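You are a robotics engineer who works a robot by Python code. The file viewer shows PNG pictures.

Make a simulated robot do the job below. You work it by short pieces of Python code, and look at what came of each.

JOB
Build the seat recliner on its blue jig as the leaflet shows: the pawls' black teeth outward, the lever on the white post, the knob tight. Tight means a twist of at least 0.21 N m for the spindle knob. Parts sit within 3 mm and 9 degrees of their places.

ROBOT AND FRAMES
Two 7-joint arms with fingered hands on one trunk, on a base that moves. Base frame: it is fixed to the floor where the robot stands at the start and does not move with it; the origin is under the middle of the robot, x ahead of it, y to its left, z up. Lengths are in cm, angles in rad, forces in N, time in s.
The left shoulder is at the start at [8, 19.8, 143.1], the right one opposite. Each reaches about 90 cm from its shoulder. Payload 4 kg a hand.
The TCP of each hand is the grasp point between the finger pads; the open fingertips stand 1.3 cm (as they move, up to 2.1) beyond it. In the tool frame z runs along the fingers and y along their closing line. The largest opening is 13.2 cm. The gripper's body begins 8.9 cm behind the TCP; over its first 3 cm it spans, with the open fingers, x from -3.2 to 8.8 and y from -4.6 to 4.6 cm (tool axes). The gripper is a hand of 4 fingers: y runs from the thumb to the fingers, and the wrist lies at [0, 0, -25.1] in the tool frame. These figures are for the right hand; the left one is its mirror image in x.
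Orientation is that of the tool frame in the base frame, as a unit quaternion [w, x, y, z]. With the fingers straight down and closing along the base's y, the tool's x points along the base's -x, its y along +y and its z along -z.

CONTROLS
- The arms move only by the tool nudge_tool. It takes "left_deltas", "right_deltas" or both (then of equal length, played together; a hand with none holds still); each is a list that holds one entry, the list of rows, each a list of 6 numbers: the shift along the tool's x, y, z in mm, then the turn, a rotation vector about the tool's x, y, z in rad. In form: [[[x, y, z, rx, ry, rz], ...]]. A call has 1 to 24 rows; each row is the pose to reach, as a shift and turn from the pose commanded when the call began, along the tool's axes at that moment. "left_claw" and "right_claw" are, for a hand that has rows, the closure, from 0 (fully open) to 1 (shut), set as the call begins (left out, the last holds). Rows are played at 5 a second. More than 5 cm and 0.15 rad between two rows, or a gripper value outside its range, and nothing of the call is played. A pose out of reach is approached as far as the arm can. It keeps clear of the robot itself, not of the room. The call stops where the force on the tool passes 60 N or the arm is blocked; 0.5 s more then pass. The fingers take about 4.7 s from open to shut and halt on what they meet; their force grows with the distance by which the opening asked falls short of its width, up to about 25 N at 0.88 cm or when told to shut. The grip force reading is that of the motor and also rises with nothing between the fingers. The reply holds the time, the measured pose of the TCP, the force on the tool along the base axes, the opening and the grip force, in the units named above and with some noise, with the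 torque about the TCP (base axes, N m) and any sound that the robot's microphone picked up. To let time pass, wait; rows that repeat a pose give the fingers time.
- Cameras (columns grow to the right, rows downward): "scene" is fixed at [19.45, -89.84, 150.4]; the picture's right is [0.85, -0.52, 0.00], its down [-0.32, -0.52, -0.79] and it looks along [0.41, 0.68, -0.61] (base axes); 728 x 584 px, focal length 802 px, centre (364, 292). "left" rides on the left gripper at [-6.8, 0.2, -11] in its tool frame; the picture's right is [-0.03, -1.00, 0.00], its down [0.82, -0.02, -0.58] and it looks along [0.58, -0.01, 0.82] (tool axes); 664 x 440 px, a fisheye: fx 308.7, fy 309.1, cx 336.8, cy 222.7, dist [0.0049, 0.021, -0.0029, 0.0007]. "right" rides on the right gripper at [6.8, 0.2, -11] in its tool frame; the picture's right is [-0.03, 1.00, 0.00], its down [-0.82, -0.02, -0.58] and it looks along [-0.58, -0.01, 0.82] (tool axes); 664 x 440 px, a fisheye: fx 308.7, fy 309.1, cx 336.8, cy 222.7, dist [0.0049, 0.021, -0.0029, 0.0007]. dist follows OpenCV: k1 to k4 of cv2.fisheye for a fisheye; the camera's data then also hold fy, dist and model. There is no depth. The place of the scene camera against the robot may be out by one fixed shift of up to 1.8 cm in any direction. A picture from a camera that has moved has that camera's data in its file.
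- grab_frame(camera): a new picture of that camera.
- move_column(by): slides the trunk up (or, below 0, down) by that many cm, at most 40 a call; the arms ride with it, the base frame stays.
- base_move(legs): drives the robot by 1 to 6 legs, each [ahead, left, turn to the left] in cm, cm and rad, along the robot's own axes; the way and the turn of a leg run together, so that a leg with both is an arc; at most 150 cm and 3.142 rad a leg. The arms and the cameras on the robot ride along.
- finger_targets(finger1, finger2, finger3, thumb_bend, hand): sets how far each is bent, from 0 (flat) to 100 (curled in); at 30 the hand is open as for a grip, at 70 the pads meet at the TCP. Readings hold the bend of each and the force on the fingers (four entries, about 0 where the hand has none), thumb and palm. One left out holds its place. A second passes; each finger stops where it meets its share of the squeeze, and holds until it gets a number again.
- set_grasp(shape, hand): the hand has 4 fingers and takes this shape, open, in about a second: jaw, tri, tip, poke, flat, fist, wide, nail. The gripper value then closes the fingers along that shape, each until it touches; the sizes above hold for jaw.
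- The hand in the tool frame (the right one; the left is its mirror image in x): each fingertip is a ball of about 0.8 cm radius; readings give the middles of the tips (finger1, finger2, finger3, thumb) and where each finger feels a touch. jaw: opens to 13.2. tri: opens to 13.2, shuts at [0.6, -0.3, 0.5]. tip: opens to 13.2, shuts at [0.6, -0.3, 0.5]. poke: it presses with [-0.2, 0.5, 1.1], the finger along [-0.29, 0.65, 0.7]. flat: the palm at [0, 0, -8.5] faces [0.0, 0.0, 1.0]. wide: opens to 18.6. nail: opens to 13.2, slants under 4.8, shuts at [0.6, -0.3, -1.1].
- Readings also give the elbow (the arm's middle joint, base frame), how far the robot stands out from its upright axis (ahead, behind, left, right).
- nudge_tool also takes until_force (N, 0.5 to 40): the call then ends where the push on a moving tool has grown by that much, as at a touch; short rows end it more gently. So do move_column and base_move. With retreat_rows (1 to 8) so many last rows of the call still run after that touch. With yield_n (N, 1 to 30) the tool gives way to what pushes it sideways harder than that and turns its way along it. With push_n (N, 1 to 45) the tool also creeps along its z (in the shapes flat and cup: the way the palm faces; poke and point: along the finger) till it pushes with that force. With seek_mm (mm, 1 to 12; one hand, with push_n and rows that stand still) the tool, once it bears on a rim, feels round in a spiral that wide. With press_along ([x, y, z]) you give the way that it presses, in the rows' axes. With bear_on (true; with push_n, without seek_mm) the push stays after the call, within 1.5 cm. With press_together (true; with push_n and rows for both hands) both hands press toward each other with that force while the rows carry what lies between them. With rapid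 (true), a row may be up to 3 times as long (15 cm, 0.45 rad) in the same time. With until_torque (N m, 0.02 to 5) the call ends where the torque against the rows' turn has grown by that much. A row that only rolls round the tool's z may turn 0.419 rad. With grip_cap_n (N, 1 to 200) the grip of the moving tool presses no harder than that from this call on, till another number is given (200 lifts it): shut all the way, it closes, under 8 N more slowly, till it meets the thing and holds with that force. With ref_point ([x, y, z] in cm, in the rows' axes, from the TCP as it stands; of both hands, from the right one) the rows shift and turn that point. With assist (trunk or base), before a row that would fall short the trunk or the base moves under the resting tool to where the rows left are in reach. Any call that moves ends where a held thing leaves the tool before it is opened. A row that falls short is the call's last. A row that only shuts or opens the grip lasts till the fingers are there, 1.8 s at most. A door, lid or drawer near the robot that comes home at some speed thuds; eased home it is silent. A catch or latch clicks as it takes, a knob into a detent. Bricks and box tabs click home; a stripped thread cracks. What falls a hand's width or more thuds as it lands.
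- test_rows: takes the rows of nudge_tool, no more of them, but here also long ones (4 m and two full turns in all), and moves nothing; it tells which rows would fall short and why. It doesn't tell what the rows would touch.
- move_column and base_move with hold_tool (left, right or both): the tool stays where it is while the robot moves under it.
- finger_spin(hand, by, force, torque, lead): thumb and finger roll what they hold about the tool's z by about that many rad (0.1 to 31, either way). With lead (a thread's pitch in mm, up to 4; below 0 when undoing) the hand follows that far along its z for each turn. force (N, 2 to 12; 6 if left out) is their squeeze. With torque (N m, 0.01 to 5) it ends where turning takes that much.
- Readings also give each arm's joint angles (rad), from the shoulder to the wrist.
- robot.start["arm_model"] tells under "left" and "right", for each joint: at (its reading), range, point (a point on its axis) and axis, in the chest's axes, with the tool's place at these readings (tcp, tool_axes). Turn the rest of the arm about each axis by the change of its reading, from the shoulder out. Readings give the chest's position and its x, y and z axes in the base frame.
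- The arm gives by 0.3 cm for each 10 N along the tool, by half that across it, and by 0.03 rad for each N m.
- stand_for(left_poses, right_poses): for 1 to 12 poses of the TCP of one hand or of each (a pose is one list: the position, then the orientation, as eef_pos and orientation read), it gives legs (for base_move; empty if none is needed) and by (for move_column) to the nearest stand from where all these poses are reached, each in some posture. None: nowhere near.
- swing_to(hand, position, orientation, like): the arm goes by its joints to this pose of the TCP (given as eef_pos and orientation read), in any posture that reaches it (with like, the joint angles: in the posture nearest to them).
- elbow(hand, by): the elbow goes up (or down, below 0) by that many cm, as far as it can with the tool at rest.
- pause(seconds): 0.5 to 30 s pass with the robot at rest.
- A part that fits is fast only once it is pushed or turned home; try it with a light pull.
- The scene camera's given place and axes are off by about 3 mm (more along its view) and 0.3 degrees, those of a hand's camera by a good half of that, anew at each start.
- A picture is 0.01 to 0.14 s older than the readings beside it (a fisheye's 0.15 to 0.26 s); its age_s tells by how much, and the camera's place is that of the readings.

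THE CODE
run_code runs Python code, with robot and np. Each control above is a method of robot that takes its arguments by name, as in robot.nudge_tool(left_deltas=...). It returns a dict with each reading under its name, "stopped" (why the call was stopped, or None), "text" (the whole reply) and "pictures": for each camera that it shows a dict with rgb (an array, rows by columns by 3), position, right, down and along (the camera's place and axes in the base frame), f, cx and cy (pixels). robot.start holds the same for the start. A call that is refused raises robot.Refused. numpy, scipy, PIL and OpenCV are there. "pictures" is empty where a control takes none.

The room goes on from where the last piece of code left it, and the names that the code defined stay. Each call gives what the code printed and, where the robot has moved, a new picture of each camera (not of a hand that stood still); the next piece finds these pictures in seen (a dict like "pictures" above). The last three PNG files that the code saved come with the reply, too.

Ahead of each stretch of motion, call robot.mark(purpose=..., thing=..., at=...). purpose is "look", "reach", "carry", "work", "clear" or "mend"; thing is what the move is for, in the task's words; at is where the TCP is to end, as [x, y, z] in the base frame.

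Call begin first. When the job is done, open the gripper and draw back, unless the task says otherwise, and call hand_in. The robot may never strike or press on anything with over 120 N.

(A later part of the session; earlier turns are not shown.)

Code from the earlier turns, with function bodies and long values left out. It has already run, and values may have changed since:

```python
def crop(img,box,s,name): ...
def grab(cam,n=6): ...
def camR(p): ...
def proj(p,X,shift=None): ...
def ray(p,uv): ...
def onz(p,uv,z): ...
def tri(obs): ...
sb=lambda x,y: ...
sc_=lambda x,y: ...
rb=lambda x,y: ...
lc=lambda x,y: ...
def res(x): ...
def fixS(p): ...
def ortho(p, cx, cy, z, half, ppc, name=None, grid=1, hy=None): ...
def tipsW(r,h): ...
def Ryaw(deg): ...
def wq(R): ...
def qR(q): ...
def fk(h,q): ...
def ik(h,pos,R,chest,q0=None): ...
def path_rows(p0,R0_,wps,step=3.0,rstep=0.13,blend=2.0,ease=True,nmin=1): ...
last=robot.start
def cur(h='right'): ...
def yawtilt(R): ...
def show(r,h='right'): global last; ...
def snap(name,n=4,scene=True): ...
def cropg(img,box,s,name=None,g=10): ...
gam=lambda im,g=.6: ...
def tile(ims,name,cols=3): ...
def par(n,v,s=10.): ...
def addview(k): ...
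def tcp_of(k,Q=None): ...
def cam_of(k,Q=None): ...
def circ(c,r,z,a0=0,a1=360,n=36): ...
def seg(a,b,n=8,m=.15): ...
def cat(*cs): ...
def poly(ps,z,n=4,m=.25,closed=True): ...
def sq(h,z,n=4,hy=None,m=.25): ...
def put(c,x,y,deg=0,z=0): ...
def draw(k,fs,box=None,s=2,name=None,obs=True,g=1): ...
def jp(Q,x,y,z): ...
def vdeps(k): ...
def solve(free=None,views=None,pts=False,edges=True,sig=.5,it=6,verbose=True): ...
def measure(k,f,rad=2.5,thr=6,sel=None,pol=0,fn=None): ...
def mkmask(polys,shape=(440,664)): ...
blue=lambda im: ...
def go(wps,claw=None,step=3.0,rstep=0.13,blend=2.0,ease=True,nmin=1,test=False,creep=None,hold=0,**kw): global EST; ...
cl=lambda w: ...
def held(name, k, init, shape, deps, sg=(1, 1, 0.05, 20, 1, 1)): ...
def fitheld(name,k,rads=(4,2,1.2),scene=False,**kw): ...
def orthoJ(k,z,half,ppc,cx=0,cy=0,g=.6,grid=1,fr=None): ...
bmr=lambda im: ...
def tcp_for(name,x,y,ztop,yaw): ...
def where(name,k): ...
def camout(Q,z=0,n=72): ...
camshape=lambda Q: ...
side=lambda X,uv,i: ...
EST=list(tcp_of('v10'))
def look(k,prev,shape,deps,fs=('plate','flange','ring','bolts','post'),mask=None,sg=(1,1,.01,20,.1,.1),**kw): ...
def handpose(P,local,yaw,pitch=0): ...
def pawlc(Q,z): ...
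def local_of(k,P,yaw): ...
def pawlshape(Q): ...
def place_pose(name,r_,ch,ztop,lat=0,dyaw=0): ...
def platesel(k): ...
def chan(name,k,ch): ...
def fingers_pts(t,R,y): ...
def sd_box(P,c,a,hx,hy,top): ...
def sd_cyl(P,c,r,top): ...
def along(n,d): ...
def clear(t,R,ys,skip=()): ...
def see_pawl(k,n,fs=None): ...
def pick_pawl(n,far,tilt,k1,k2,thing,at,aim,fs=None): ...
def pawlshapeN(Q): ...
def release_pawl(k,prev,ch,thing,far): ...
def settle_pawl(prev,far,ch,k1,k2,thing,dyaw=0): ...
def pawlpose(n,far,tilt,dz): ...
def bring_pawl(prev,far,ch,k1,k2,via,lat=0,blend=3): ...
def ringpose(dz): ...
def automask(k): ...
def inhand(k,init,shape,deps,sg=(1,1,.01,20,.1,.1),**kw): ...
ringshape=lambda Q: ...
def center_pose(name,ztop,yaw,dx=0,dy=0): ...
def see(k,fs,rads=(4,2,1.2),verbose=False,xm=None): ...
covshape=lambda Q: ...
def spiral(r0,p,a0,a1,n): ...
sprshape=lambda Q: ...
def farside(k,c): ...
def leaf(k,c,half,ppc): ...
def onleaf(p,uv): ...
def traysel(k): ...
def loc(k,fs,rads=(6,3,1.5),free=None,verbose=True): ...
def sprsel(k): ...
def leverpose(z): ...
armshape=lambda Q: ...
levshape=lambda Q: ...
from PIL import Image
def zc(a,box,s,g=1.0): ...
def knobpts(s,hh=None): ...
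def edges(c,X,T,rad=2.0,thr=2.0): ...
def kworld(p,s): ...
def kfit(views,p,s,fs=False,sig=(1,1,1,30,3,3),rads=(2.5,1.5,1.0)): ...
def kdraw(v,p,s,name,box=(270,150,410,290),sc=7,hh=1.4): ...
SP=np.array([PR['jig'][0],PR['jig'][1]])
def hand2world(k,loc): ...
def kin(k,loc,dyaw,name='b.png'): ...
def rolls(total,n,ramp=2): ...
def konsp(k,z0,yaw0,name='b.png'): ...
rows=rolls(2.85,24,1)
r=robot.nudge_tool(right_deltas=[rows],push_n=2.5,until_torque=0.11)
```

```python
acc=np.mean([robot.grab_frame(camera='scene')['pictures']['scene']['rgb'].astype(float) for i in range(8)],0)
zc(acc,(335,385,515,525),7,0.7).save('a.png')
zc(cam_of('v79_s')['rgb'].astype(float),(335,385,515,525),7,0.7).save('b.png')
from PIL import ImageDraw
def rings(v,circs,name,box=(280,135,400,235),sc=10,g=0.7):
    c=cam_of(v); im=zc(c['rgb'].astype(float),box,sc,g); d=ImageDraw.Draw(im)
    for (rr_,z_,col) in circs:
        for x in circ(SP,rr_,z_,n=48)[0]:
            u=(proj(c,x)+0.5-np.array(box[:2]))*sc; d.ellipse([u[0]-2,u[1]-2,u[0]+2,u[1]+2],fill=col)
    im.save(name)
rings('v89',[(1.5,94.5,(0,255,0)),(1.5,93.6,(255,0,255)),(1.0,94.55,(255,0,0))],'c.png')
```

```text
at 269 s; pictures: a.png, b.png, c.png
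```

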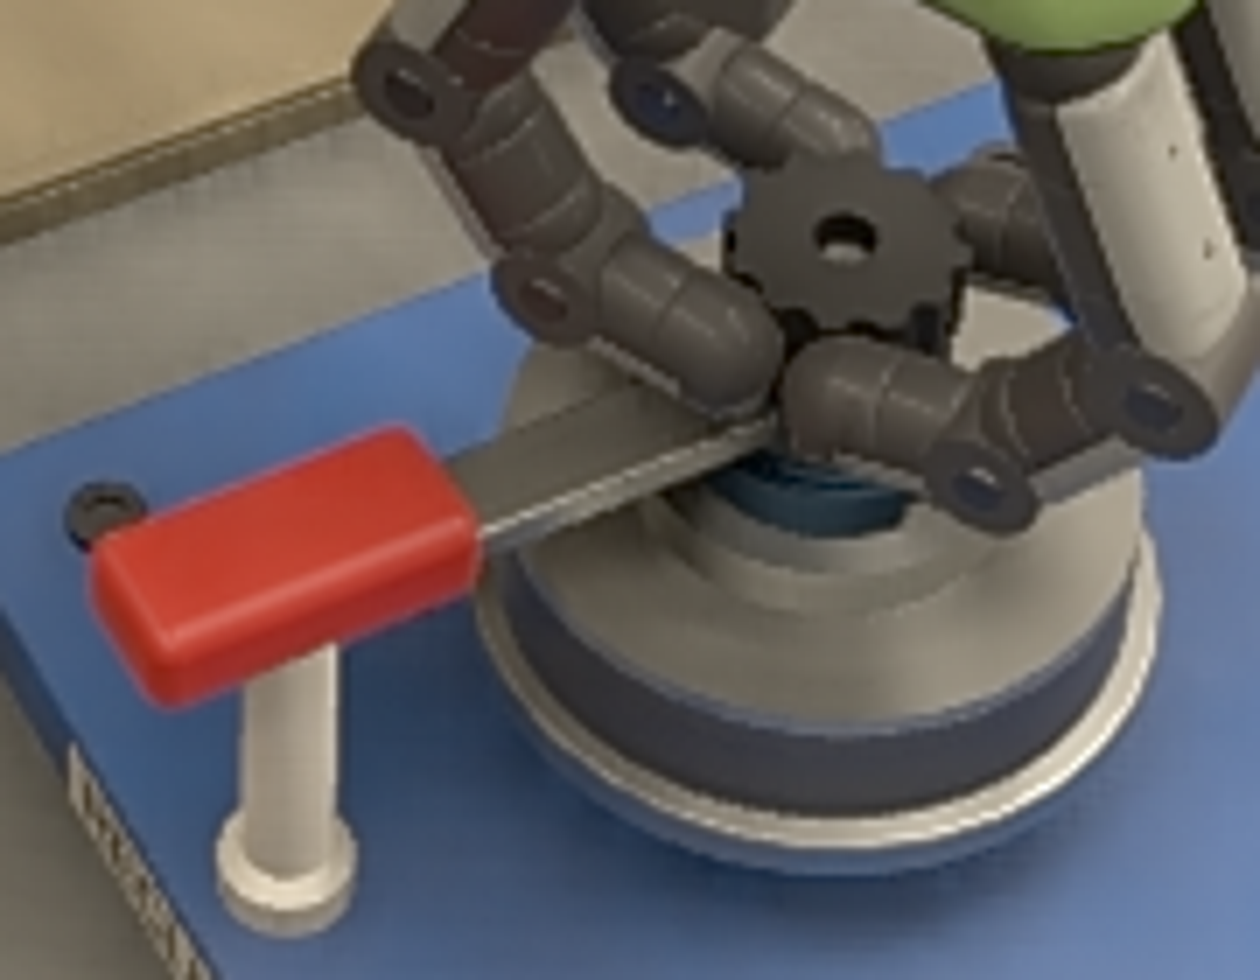

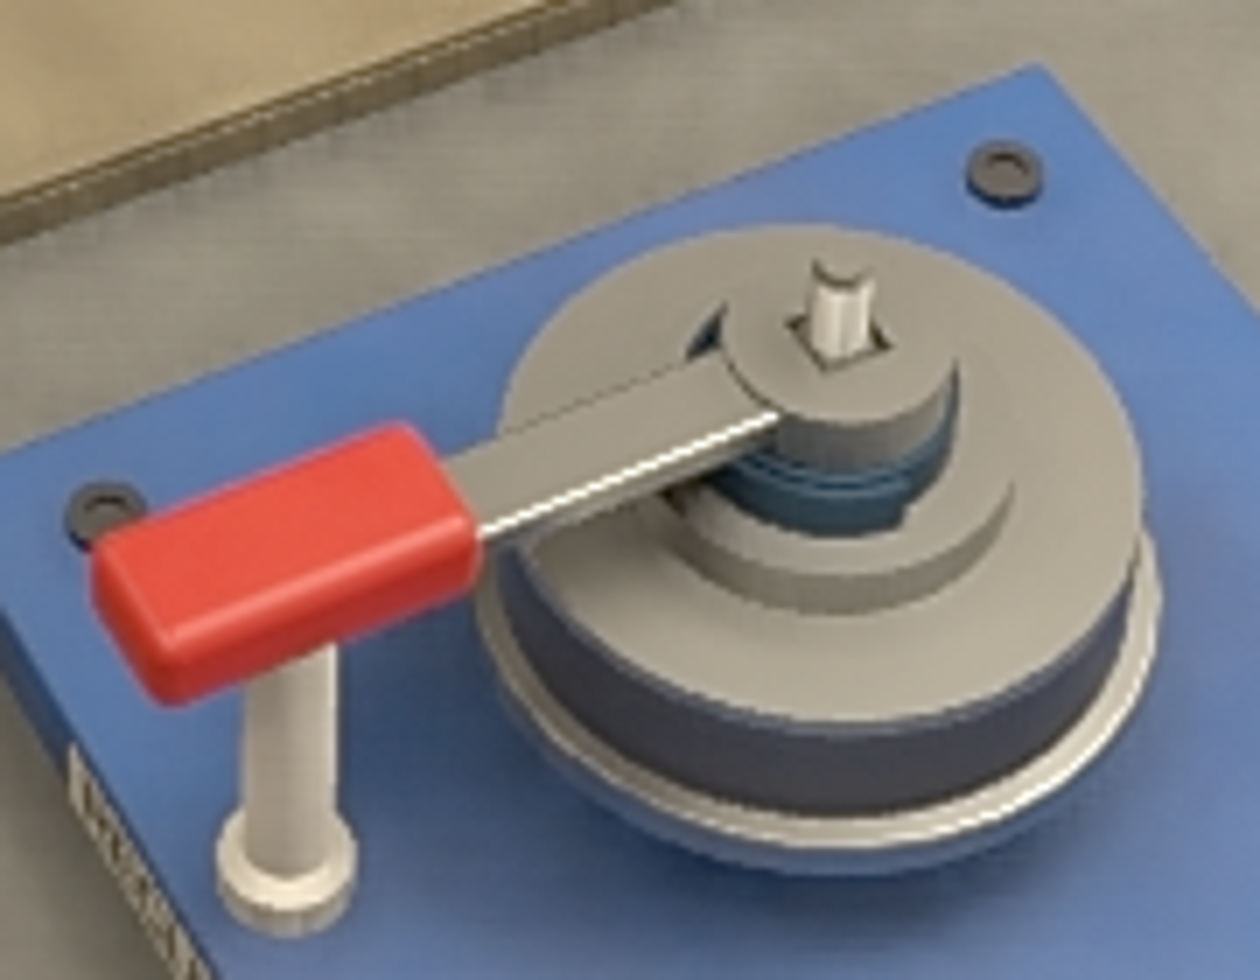

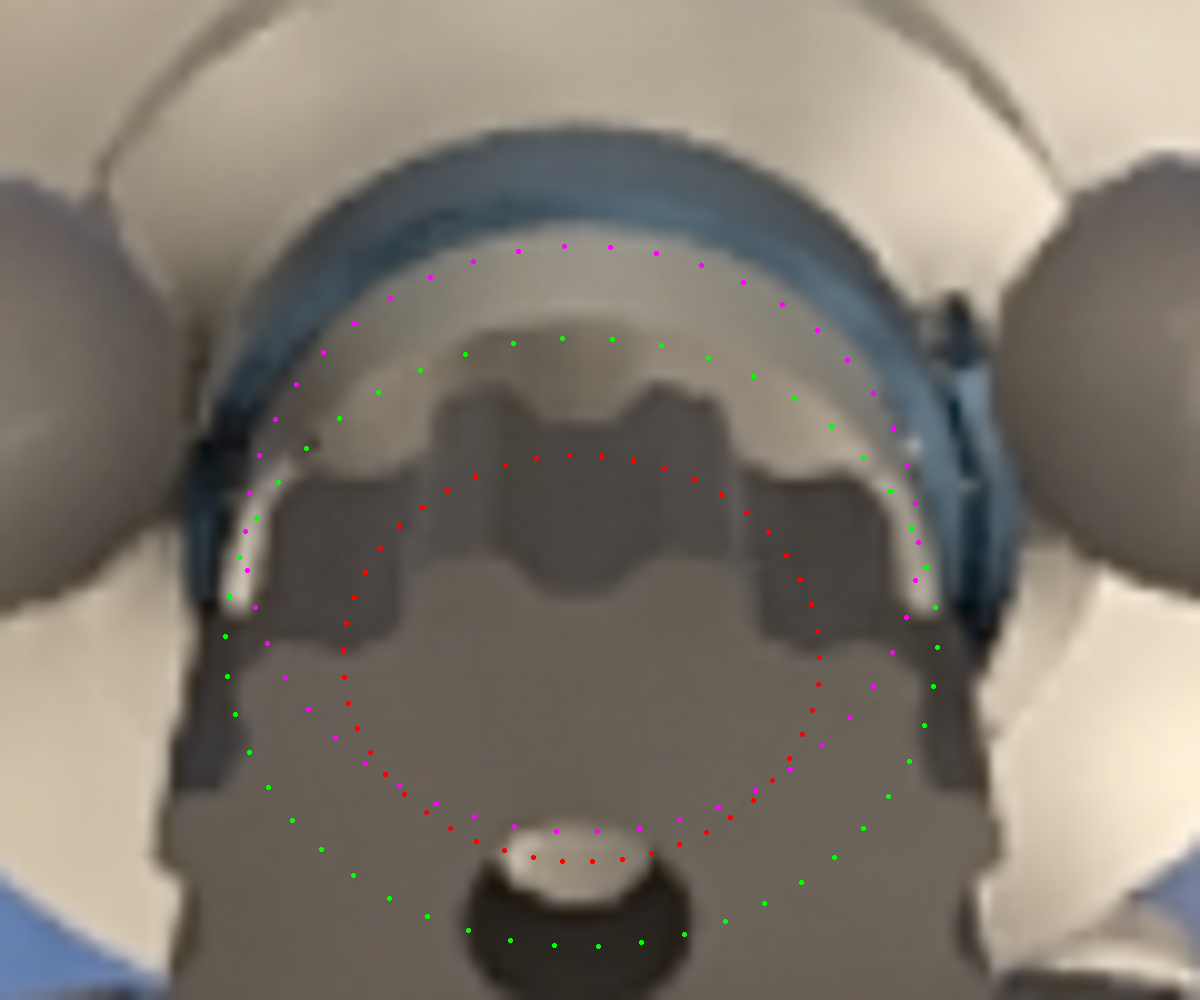

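```python
def regrip(back,up=3.5,cap=8,dx=0,dy=0):
    r=robot.nudge_tool(right_deltas=[[[0,0,0,0,0,0]]],right_claw=cl(2.8))
    assert r['right_width']>2.4
    rows=rolls(-np.radians(back),int(np.ceil(np.radians(back)/0.39))+2)
    for i,x in enumerate(rows): x[:3]=[dx,dy,-up]
    r=robot.nudge_tool(right_deltas=[rows]); show(r)
    assert r['stopped'] is None
    r=robot.nudge_tool(right_deltas=[[[0,0,0,0,0,0]]],right_claw=1,grip_cap_n=cap); show(r)
regrip(303)
rows=rolls(2.6,24,1)
r=robot.nudge_tool(right_deltas=[rows],push_n=2.5,until_torque=0.11); show(r)
see('v92',['plate','flange','bolts'])
kp92=konsp('v92',EST[0][2]+1.86,yawtilt(EST[1])[0]-11)
```

```text
stopped: None | t 273.8
 pos [52.84, -51.59, 94.59] ypr [150.68  -0.2   -0.3 ] F [-0.2, -0.2, 0.2] M [0.01, -0.02, 0.01]
 w 2.84 gf 0.1 bend [66.0, 66.0, 66.0, 51.0] ff [0.0, 0.0, 0.1, 0.1, 0.0, 0.0] 
 tips [[1.81, 2.22, -1.1], [-1.79, 2.17, -1.08], [-1.8, -2.22, -1.11], [1.86, -2.32, -1.04]] 
 q [0.621, 0.438, 0.777, 0.525, 2.393, 2.164, -2.433] elbow [27.52, -33.69, 118.02] chest [0.29, -0.12, 136.11]
  > right joints allow a turn about the tool's z of: [5.585, -0.698]
stopped: None | t 275.5
 pos [52.79, -51.59, 94.59] ypr [150.57  -0.12  -0.44] F [-0.9, 1.1, 0.3] M [0.01, 0.0, 0.0]
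 w 0.75 gf 5.4 bend [73.0, 74.0, 73.0, 57.0] ff [3.9, 3.8, 4.5, 0.1, 2.8, 0.0] 
 tips [[1.79, 0.94, -1.12], [-1.83, 1.02, -1.17], [-1.76, -1.14, -1.04], [1.84, -1.2, -1.17]] 
 q [0.621, 0.44, 0.773, 0.524, 2.395, 2.162, -2.433] elbow [27.52, -33.69, 118.02] chest [0.28, -0.15, 136.11]
  > left_mean force: [0.12, -0.03, 0.09]
  > right_mean force: [-0.51, -0.17, 0.01]
  > right_touch: [[1.29, 0.81, -1.1], [-1.31, 0.66, -1.11], [-1.33, -0.83, -1.1], [1.24, -0.94, -1.23]]
  > right joints allow a turn about the tool's z of: [5.585, -0.698]
stopped: None | t 280.6
 pos [52.87, -51.55, 94.45] ypr [ 1.72 -0.23  0.11] F [-0.4, 1.6, 1.6] M [0.01, 0.0, 0.05]
 w 0.49 gf 8.5 bend [74.0, 74.0, 74.0, 58.0] ff [11.6, 8.1, 10.2, 0.1, 5.9, 0.1] 
 tips [[1.76, 0.94, -1.13], [-1.79, 0.87, -1.13], [-1.84, -0.91, -1.03], [1.87, -1.07, -1.16]] 
 q [0.62, 0.532, 0.438, 0.871, 2.286, 2.328, 0.063] elbow [27.99, -33.83, 114.97] chest [0.34, -0.07, 136.05]
  > right_touch: [[1.42, 0.76, -1.02], [-1.21, 0.73, -1.16], [-1.43, -0.76, -1.08], [1.47, -0.78, -1.26]]
  > right joints allow a turn about the tool's z of: [2.967, -3.316]
v92 tcp [ 52.92 -51.54  94.41] [ 1.72 -0.15  0.11] tcp-aim [ 0.1  -0.03  0.06]
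knob on axis [52.884, -51.553, 96.202] yaw -13.7 [94] 0.19 local [ -0.03  -0.01   1.8  -15.43   0.12  -0.14]
at 281 s; pictures: scene, right, b.png
```

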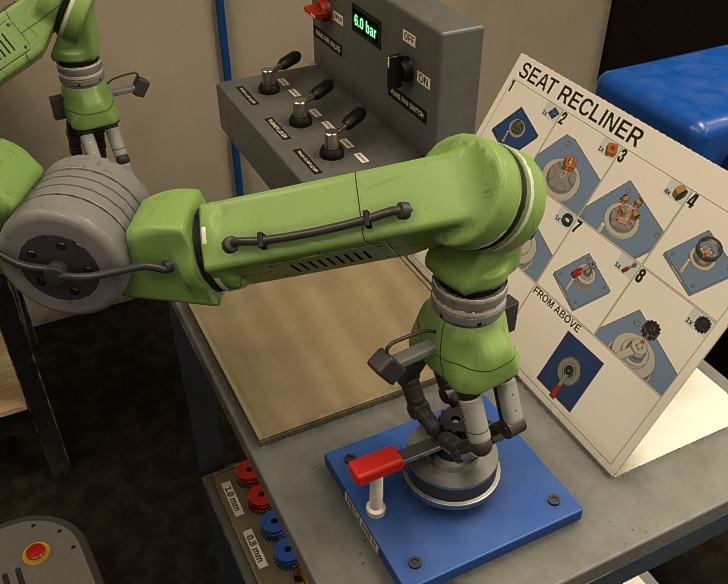

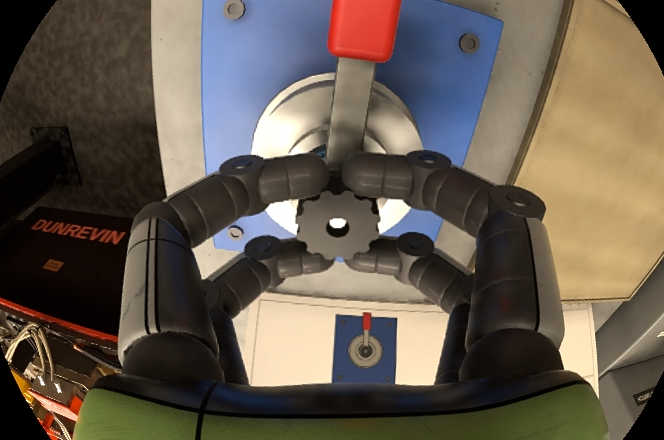

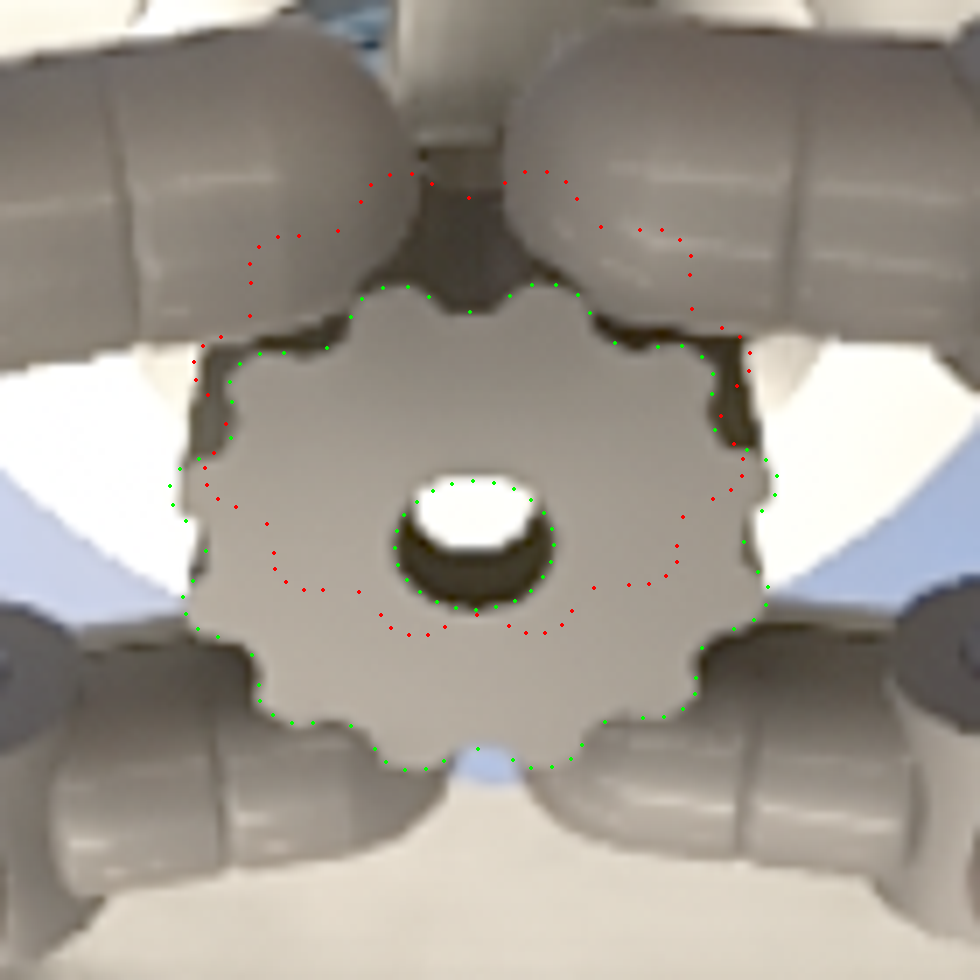

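```python
g=robot.grab_frame(camera='right'); print([k for k in g.keys()])
def mom(n=12):
    M=[];Fo=[]
    for i in range(n):
        g=robot.grab_frame(camera='scene')
        if 'right_moment' in g: M.append(g['right_moment']);Fo.append(g['right_force'])
    if M: print('M',np.mean(M,0).round(3).tolist(),'sd',np.std(M,0).round(3).tolist(),'F',np.mean(Fo,0), g.get('time_s'))
mom()
```

```text
['stopped', 'text', 'taken', 'pictures']
at 281 s; pictures: none, as the robot has not moved
```

```python
rows=rolls(1.8,24,1)
r=robot.nudge_tool(right_deltas=[rows],push_n=2.5,until_torque=0.10); show(r)
see('v93',['plate','flange','bolts'])
kp93=konsp('v93',EST[0][2]+1.82,yawtilt(EST[1])[0]-13)
```

```text
stopped: stopped in row 20 (right hand): the torque grew by the amount asked; the commanded pose is now the measured one | t 286.1
 pos [52.88, -51.56, 94.41] ypr [-82.3    0.58  -0.2 ] F [3.2, -0.2, -0.1] M [-0.02, 0.04, 0.09]
 w 0.45 gf 8.0 bend [74.0, 74.0, 75.0, 58.0] ff [16.2, 8.2, 15.5, 0.0, 6.4, 0.0] 
 tips [[1.83, 0.9, -1.12], [-1.79, 0.87, -1.13], [-1.82, -0.77, -1.2], [1.87, -1.07, -1.16]] 
 q [0.621, 0.606, 0.262, 1.007, 2.239, 2.398, 1.478] elbow [28.35, -34.06, 114.16] chest [0.33, -0.2, 136.12]
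  > right_touch: [[1.42, 0.63, -1.25], [-1.37, 0.57, -1.09], [-1.43, -0.74, -1.18], [1.43, -0.83, -1.15]]
  > right joints allow a turn about the tool's z of: [1.571, -4.712]
  > stopped in row 20 (right hand): the torque grew by the amount asked; the commanded pose is now the measured one
v93 tcp [ 52.85 -51.54  94.36] [-82.33   0.48  -0.11] tcp-aim [-0.07 -0.   -0.05]
knob on axis [52.848, -51.511, 96.195] yaw -93.2 [92] 0.23 local [ -0.05  -0.     1.83 -10.86  -0.45   0.2 ]
at 286 s; pictures: scene, right, b.png
```

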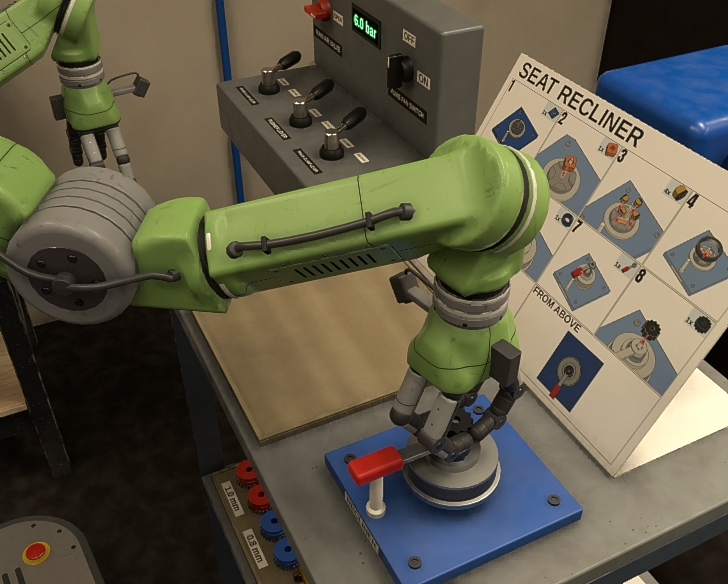

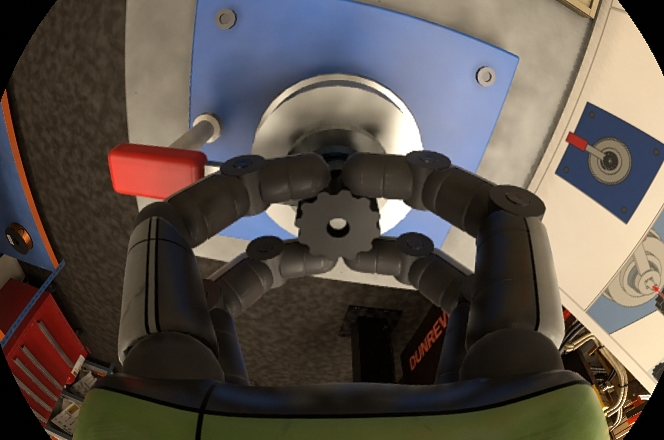

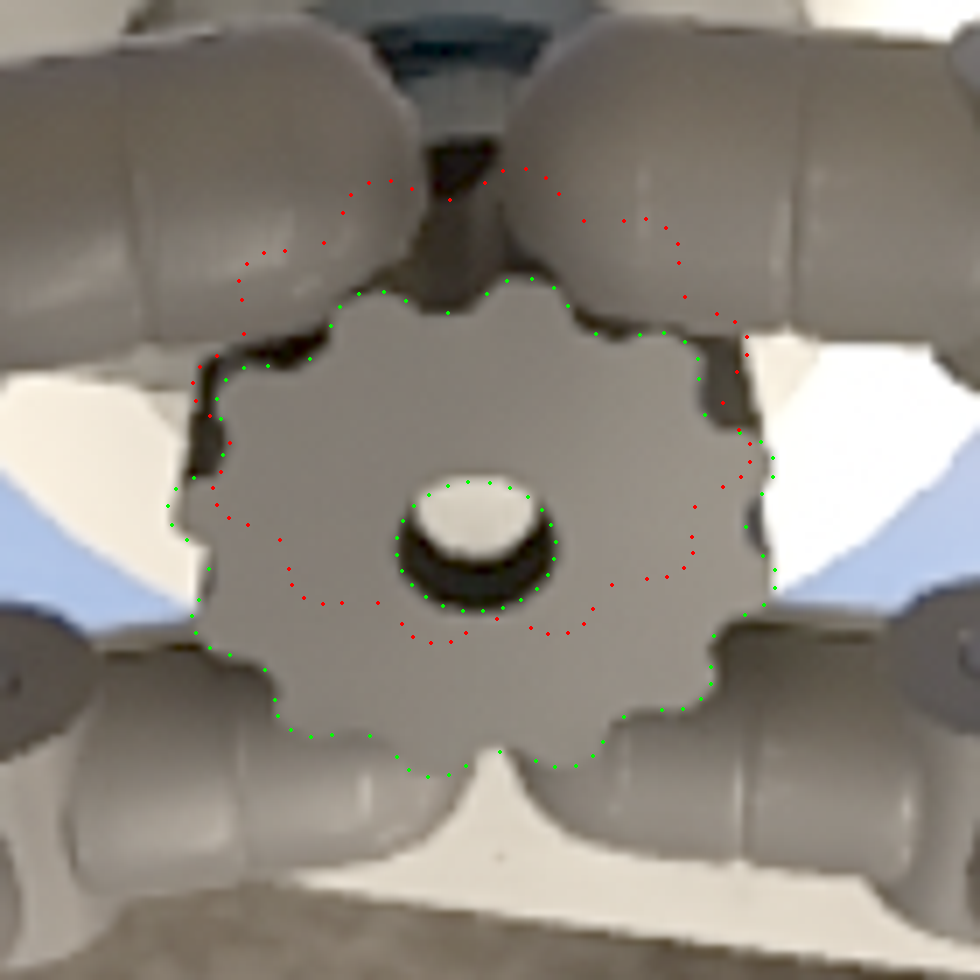

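```python
rows=rolls(0.72,24,1)
r=robot.nudge_tool(right_deltas=[rows],until_torque=0.19,grip_cap_n=11); show(r)
see('v94',['plate','flange','bolts'])
kp94=konsp('v94',EST[0][2]+1.82,yawtilt(EST[1])[0]-8)
```

```text
stopped: stopped in row 21 (right hand): the torque grew by the amount asked; the commanded pose is now the measured one | t 293.4
 pos [52.9, -51.59, 94.37] ypr [-117.07    0.43   -0.27] F [2.6, -0.3, 0.9] M [-0.01, 0.05, 0.19]
 w 0.29 gf 11.2 bend [75.0, 75.0, 75.0, 88.0] ff [33.2, 11.3, 31.6, 0.0, 9.1, 0.0] 
 tips [[1.73, 0.66, -1.2], [-1.82, 0.81, -1.19], [-1.8, -0.73, -1.14], [1.91, -1.03, -1.23]] 
 q [0.623, 0.637, 0.192, 1.051, 2.234, 2.41, 2.077] elbow [27.83, -33.93, 113.95] chest [0.29, -0.17, 136.12]
  > right_touch: [[1.49, 0.46, -1.22], [-1.41, 0.57, -1.25], [-1.41, -0.64, -1.2], [1.36, -0.86, -1.28]]
  > right joints allow a turn about the tool's z of: [0.873, -5.236]
  > stopped in row 21 (right hand): the torque grew by the amount asked; the commanded pose is now the measured one
v94 tcp [ 52.87 -51.51  94.32] [-117.15    0.43   -0.33] tcp-aim [ 0.02  0.03 -0.04]
knob on axis [52.852, -51.489, 96.167] yaw -118.5 [95] 0.19 local [-0.03 -0.03  1.85 -1.34 -0.42  0.34]
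at 293 s; pictures: scene, right, b.png
```

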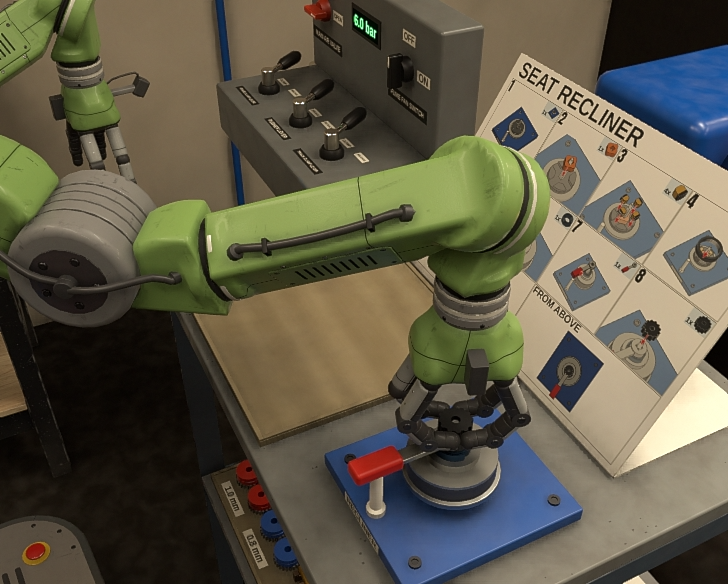

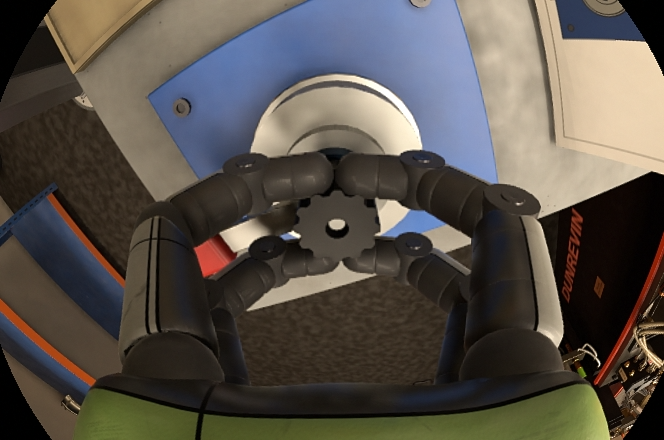

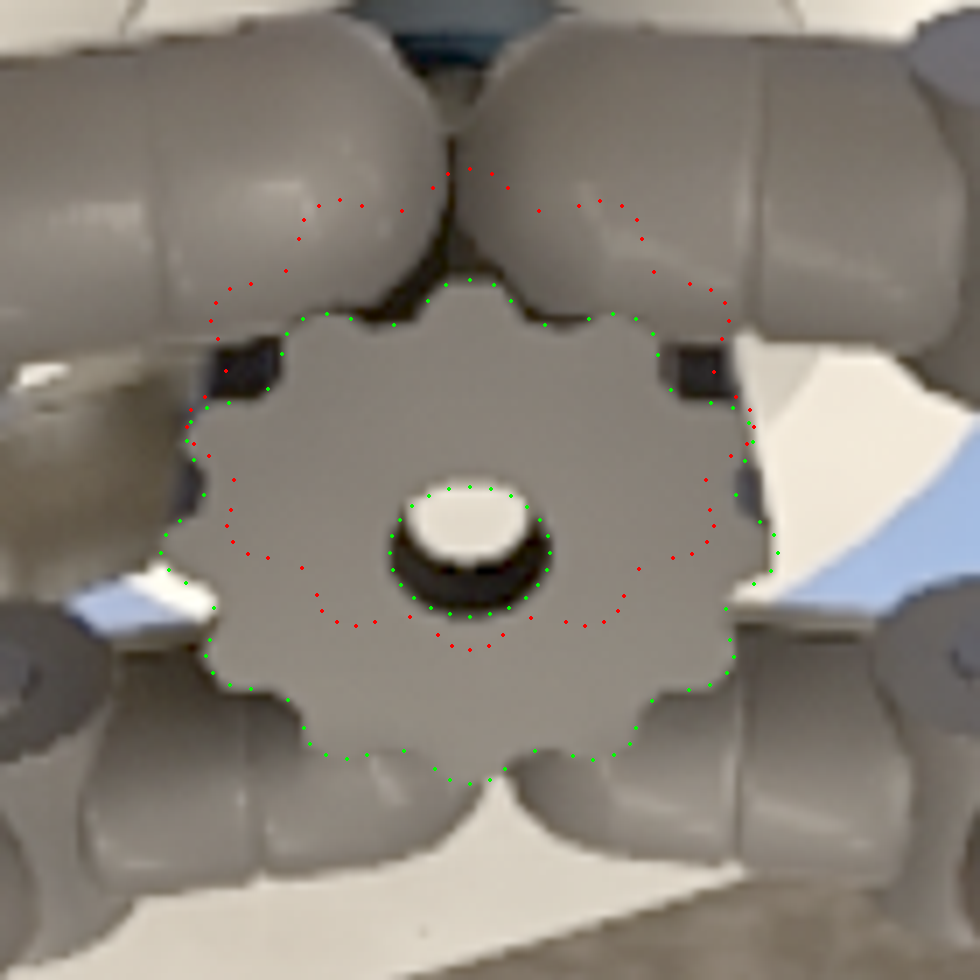

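```python
rows=rolls(0.2,8,1)
r=robot.nudge_tool(right_deltas=[rows],until_torque=0.16); show(r)
see('v95',['plate','flange','bolts'])
kp95=konsp('v95',EST[0][2]+1.84,yawtilt(EST[1])[0]+1)
```

```text
stopped: None | t 297.0
 pos [52.91, -51.68, 94.34] ypr [-128.56    0.41   -0.31] F [-1.5, -1.2, 0.4] M [-0.02, 0.02, 0.35]
 w 0.25 gf 11.1 bend [76.0, 75.0, 75.0, 88.0] ff [37.6, 10.5, 38.8, 0.0, 9.3, 0.0] 
 tips [[1.81, 0.55, -1.19], [-1.82, 0.81, -1.19], [-1.8, -0.73, -1.14], [1.91, -1.03, -1.23]] 
 q [0.621, 0.648, 0.169, 1.065, 2.234, 2.409, 2.278] elbow [28.36, -34.3, 114.09] chest [0.17, -0.19, 136.07]
  > right_touch: [[1.4, 0.51, -1.21], [-1.34, 0.61, -1.18], [-1.53, -0.63, -1.18], [1.43, -0.74, -1.19]]
  > right joints allow a turn about the tool's z of: [0.698, -5.585]
v95 tcp [ 52.88 -51.53  94.31] [-128.46    0.4    -0.31] tcp-aim [ 0.01 -0.02 -0.01]
knob on axis [52.853, -51.481, 96.189] yaw -127.1 [95] 0.18 local [-0.04 -0.06  1.88  1.35 -0.4   0.3 ]
at 297 s; pictures: scene, right, b.png
```

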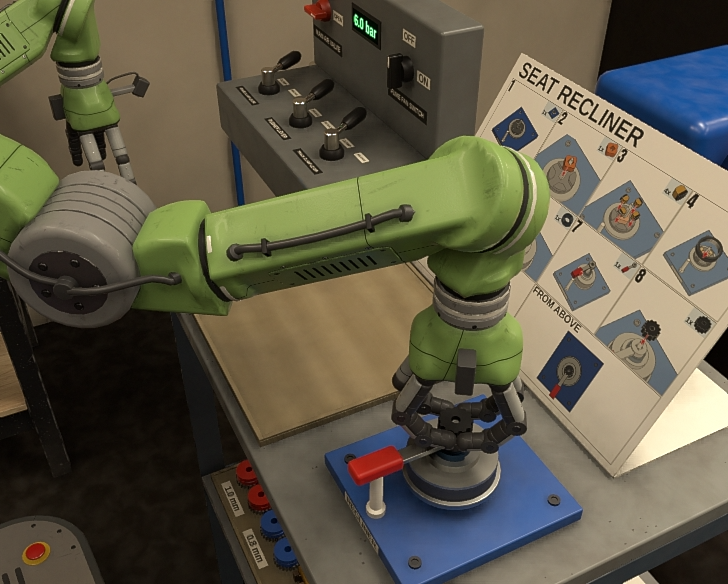

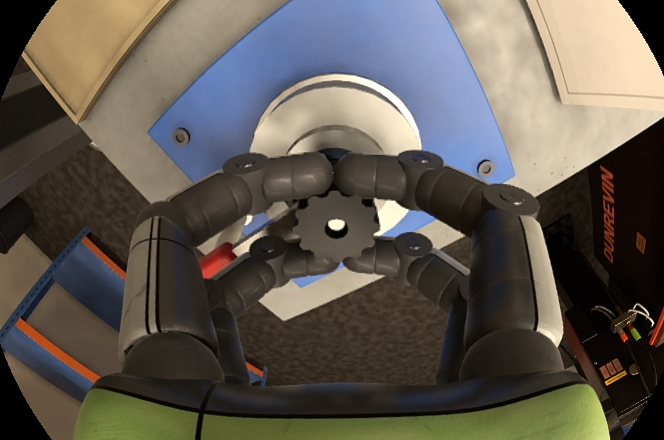

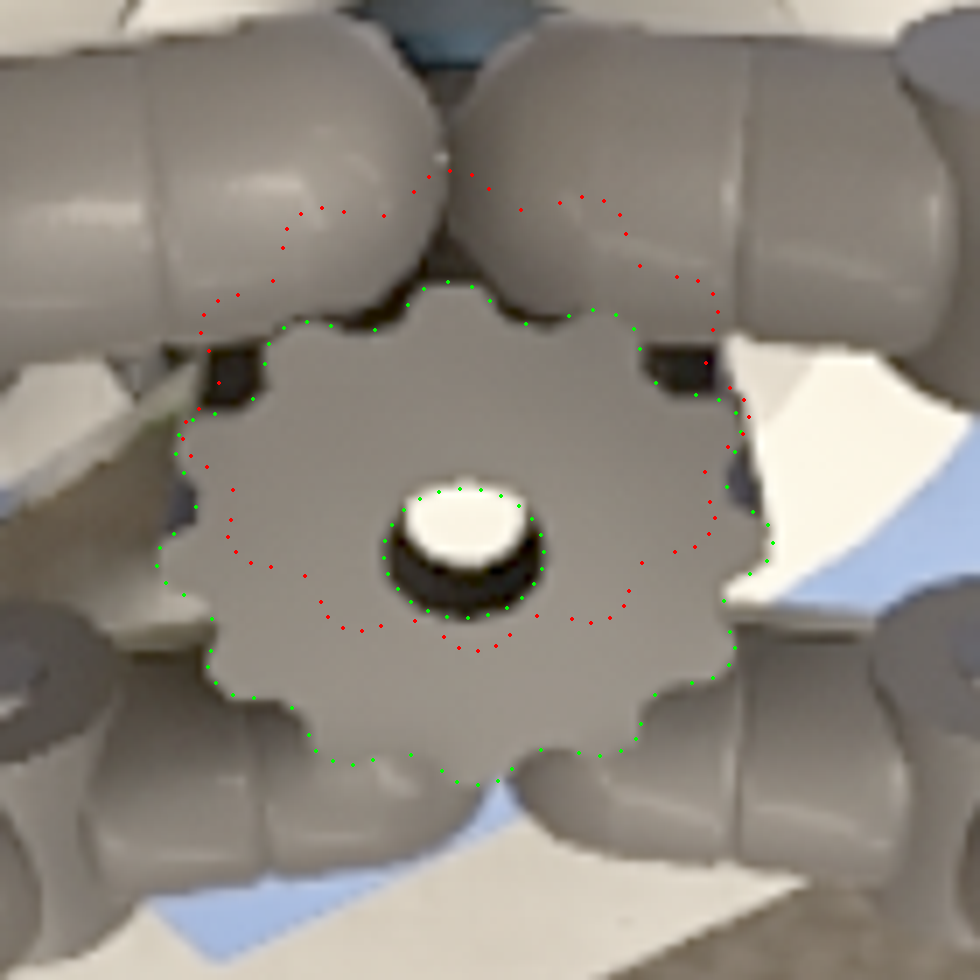

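```python
print([l for l in last['text'].split('\n') if 'sound' in l.lower() or 'crack' in l.lower() or 'heard' in l.lower()])
p0=EST[0].copy()
robot.mark(purpose='clear',thing='spindle knob',at=[45,-40,108])
r=robot.nudge_tool(right_deltas=[[[0,0,0,0,0,0]]],right_claw=cl(3.6)); show(r)
if r['right_width']>3.0:
    r=go([(p0+[0,0,6],None),(np.array([45,-40,108.]),Ryaw(-70))],blend=2.0)
    acc=np.mean([robot.grab_frame(camera='scene')['pictures']['scene']['rgb'].astype(float) for i in range(8)],0)
    zc(acc,(335,385,515,525),7,0.7).save('a.png')
    see('v96',['plate','flange','bolts'])
    draw('v96',['plate','flange','bolts','post'],name='b.png')
```

```text
[]
stopped: None | t 298.2
 pos [52.92, -51.69, 94.37] ypr [-129.07    0.4    -0.32] F [-0.2, -0.1, 0.2] M [0.01, -0.02, -0.01]
 w 3.72 gf 0.0 bend [63.0, 63.0, 63.0, 49.0] ff [0.1, 0.0, 0.0, 0.1, 0.0, 0.0] 
 tips [[1.78, 2.71, -0.98], [-1.77, 2.6, -1.05], [-1.75, -2.69, -1.01], [1.71, -2.64, -1.02]] 
 q [0.623, 0.648, 0.169, 1.066, 2.231, 2.412, 2.283] elbow [28.25, -34.33, 113.98] chest [0.24, -0.17, 135.97]
  > left_mean force: [0.04, -0.14, -0.15]
  > right_mean force: [-0.73, -0.49, 0.32]
  > right joints allow a turn about the tool's z of: [0.698, -5.585]
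stopped: None | t 300.7
 pos [45.49, -40.68, 107.6] ypr [-72.43  -0.05   0.32] F [0.3, 0.2, 1.1] M [0.03, 0.01, 0.02]
 w 3.73 gf 0.1 bend [63.0, 64.0, 63.0, 49.0] ff [0.0, 0.0, 0.0, 0.0, 0.0, 0.0] 
 tips [[1.76, 2.63, -1.03], [-1.77, 2.6, -1.05], [-1.75, -2.69, -1.01], [1.8, -2.63, -1.02]] 
 q [0.513, -0.187, 1.655, 0.597, 1.859, 2.854, 1.04] elbow [20.01, -26.54, 122.08] chest [0.41, -0.0, 136.28]
  > right hand out of reach, approached as far as the arm can: row 10 (row 10: joint 3, 6 at its end (1 is at the shoulder); short by 0.9 cm and 0.035 rad)
  > right joints allow a turn about the tool's z of: [1.92, -4.014]
 rows 10 aim [ 45. -40. 108.] meas-aim [ 0.49 -0.68 -0.4 ]
v96 tcp [ 45.39 -40.61 107.68] [-72.58  -0.04   0.24] tcp-aim [-0.1   0.07  0.08]
at 301 s; pictures: scene, right, a.png, b.png
```

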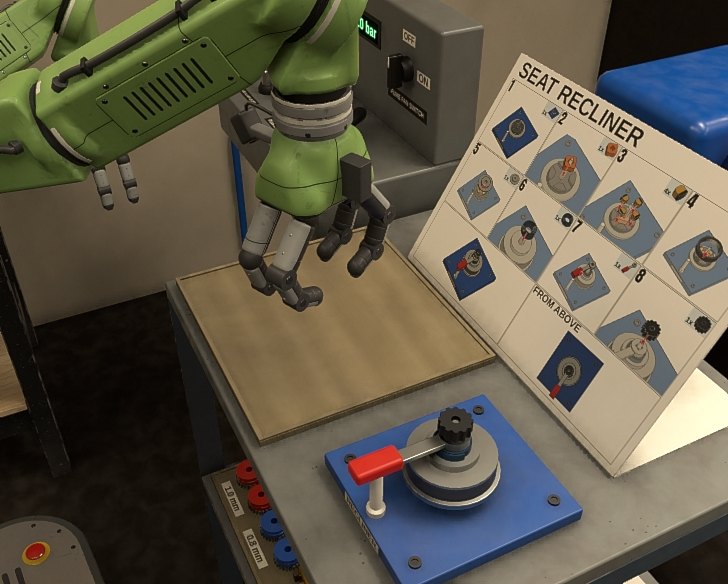

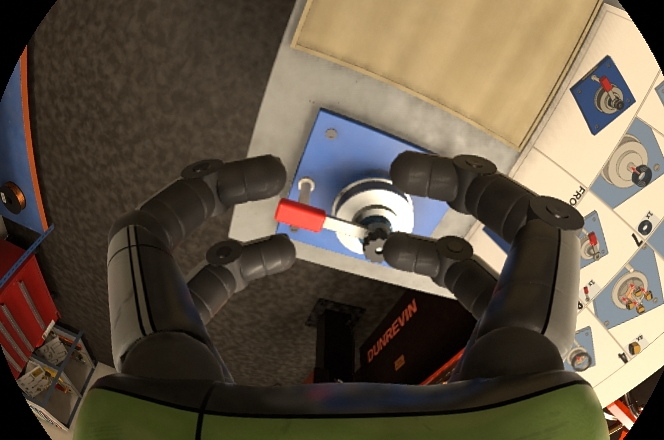

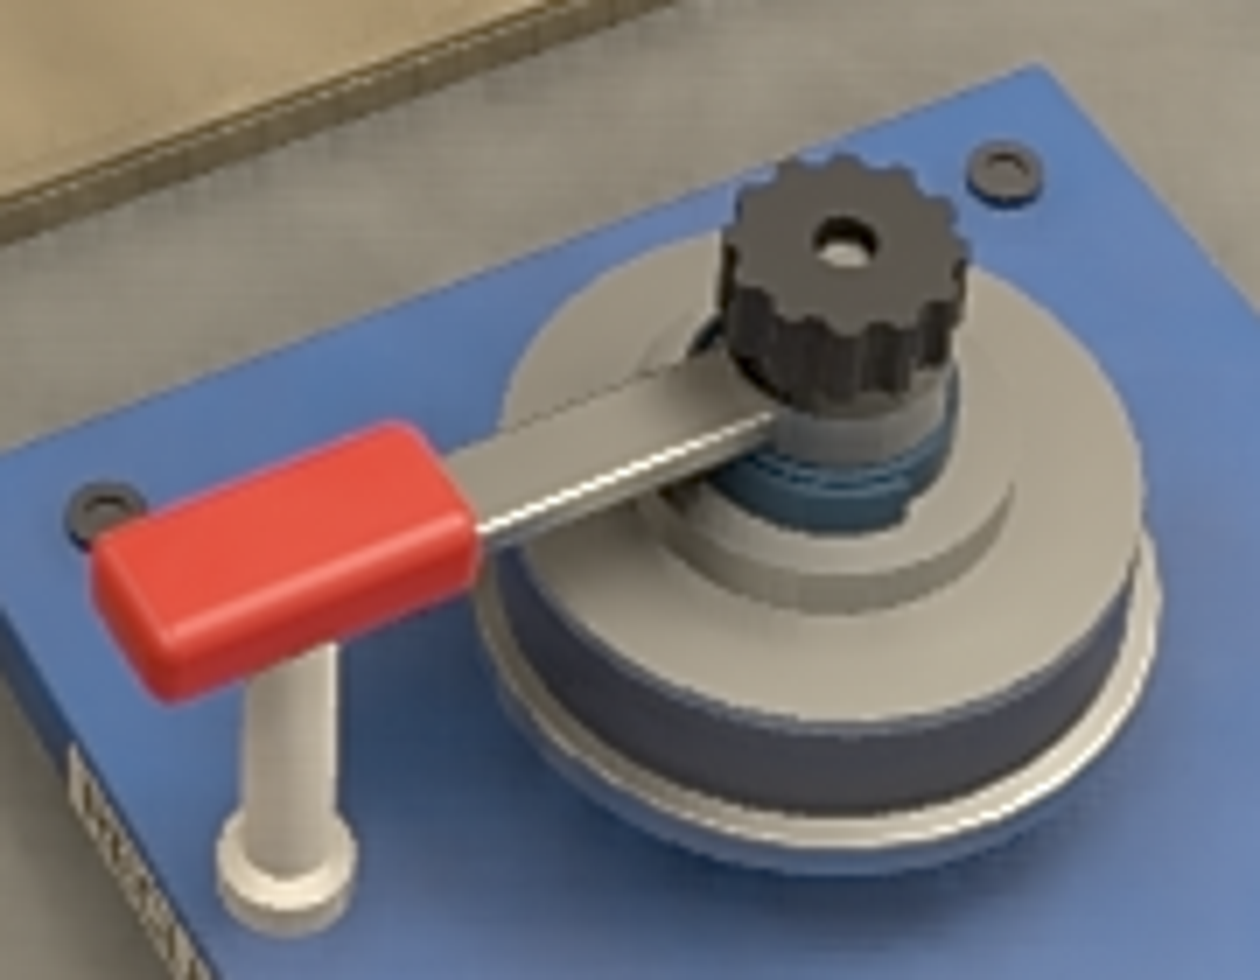

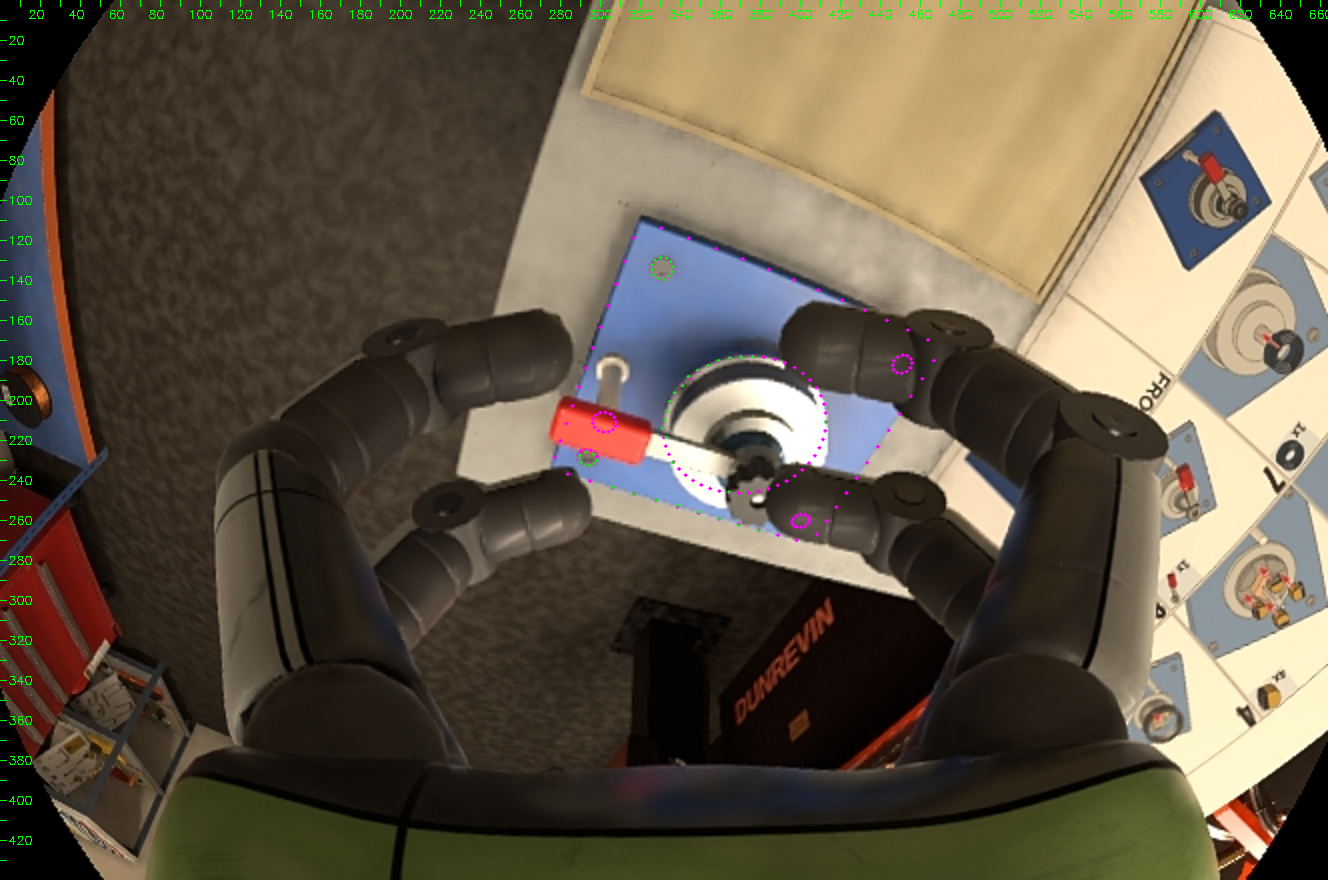

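```python
A_=zc(cam_of('v95_s')['rgb'].astype(float),(430,398,482,450),12,0.5); B_=zc(acc,(430,398,482,450),12,0.5)
im=Image.new('RGB',(A_.width*2,A_.height)); im.paste(A_,(0,0)); im.paste(B_,(A_.width,0)); im.save('a.png')
s0=robot.start['pictures']['scene']['rgb']
im=Image.new('RGB',(728*2,584)); im.paste(Image.fromarray(np.array(s0,dtype=np.uint8)),(0,0)); im.paste(Image.fromarray(acc.astype(np.uint8)),(728,0)); im.save('b.png')
o=orthoJ('v96',94.6,12,40,g=0.9); o.save('c.png') if hasattr(o,'save') else print(type(o))
```

```text
<class 'numpy.ndarray'>
at 301 s; pictures: a.png, b.png
```

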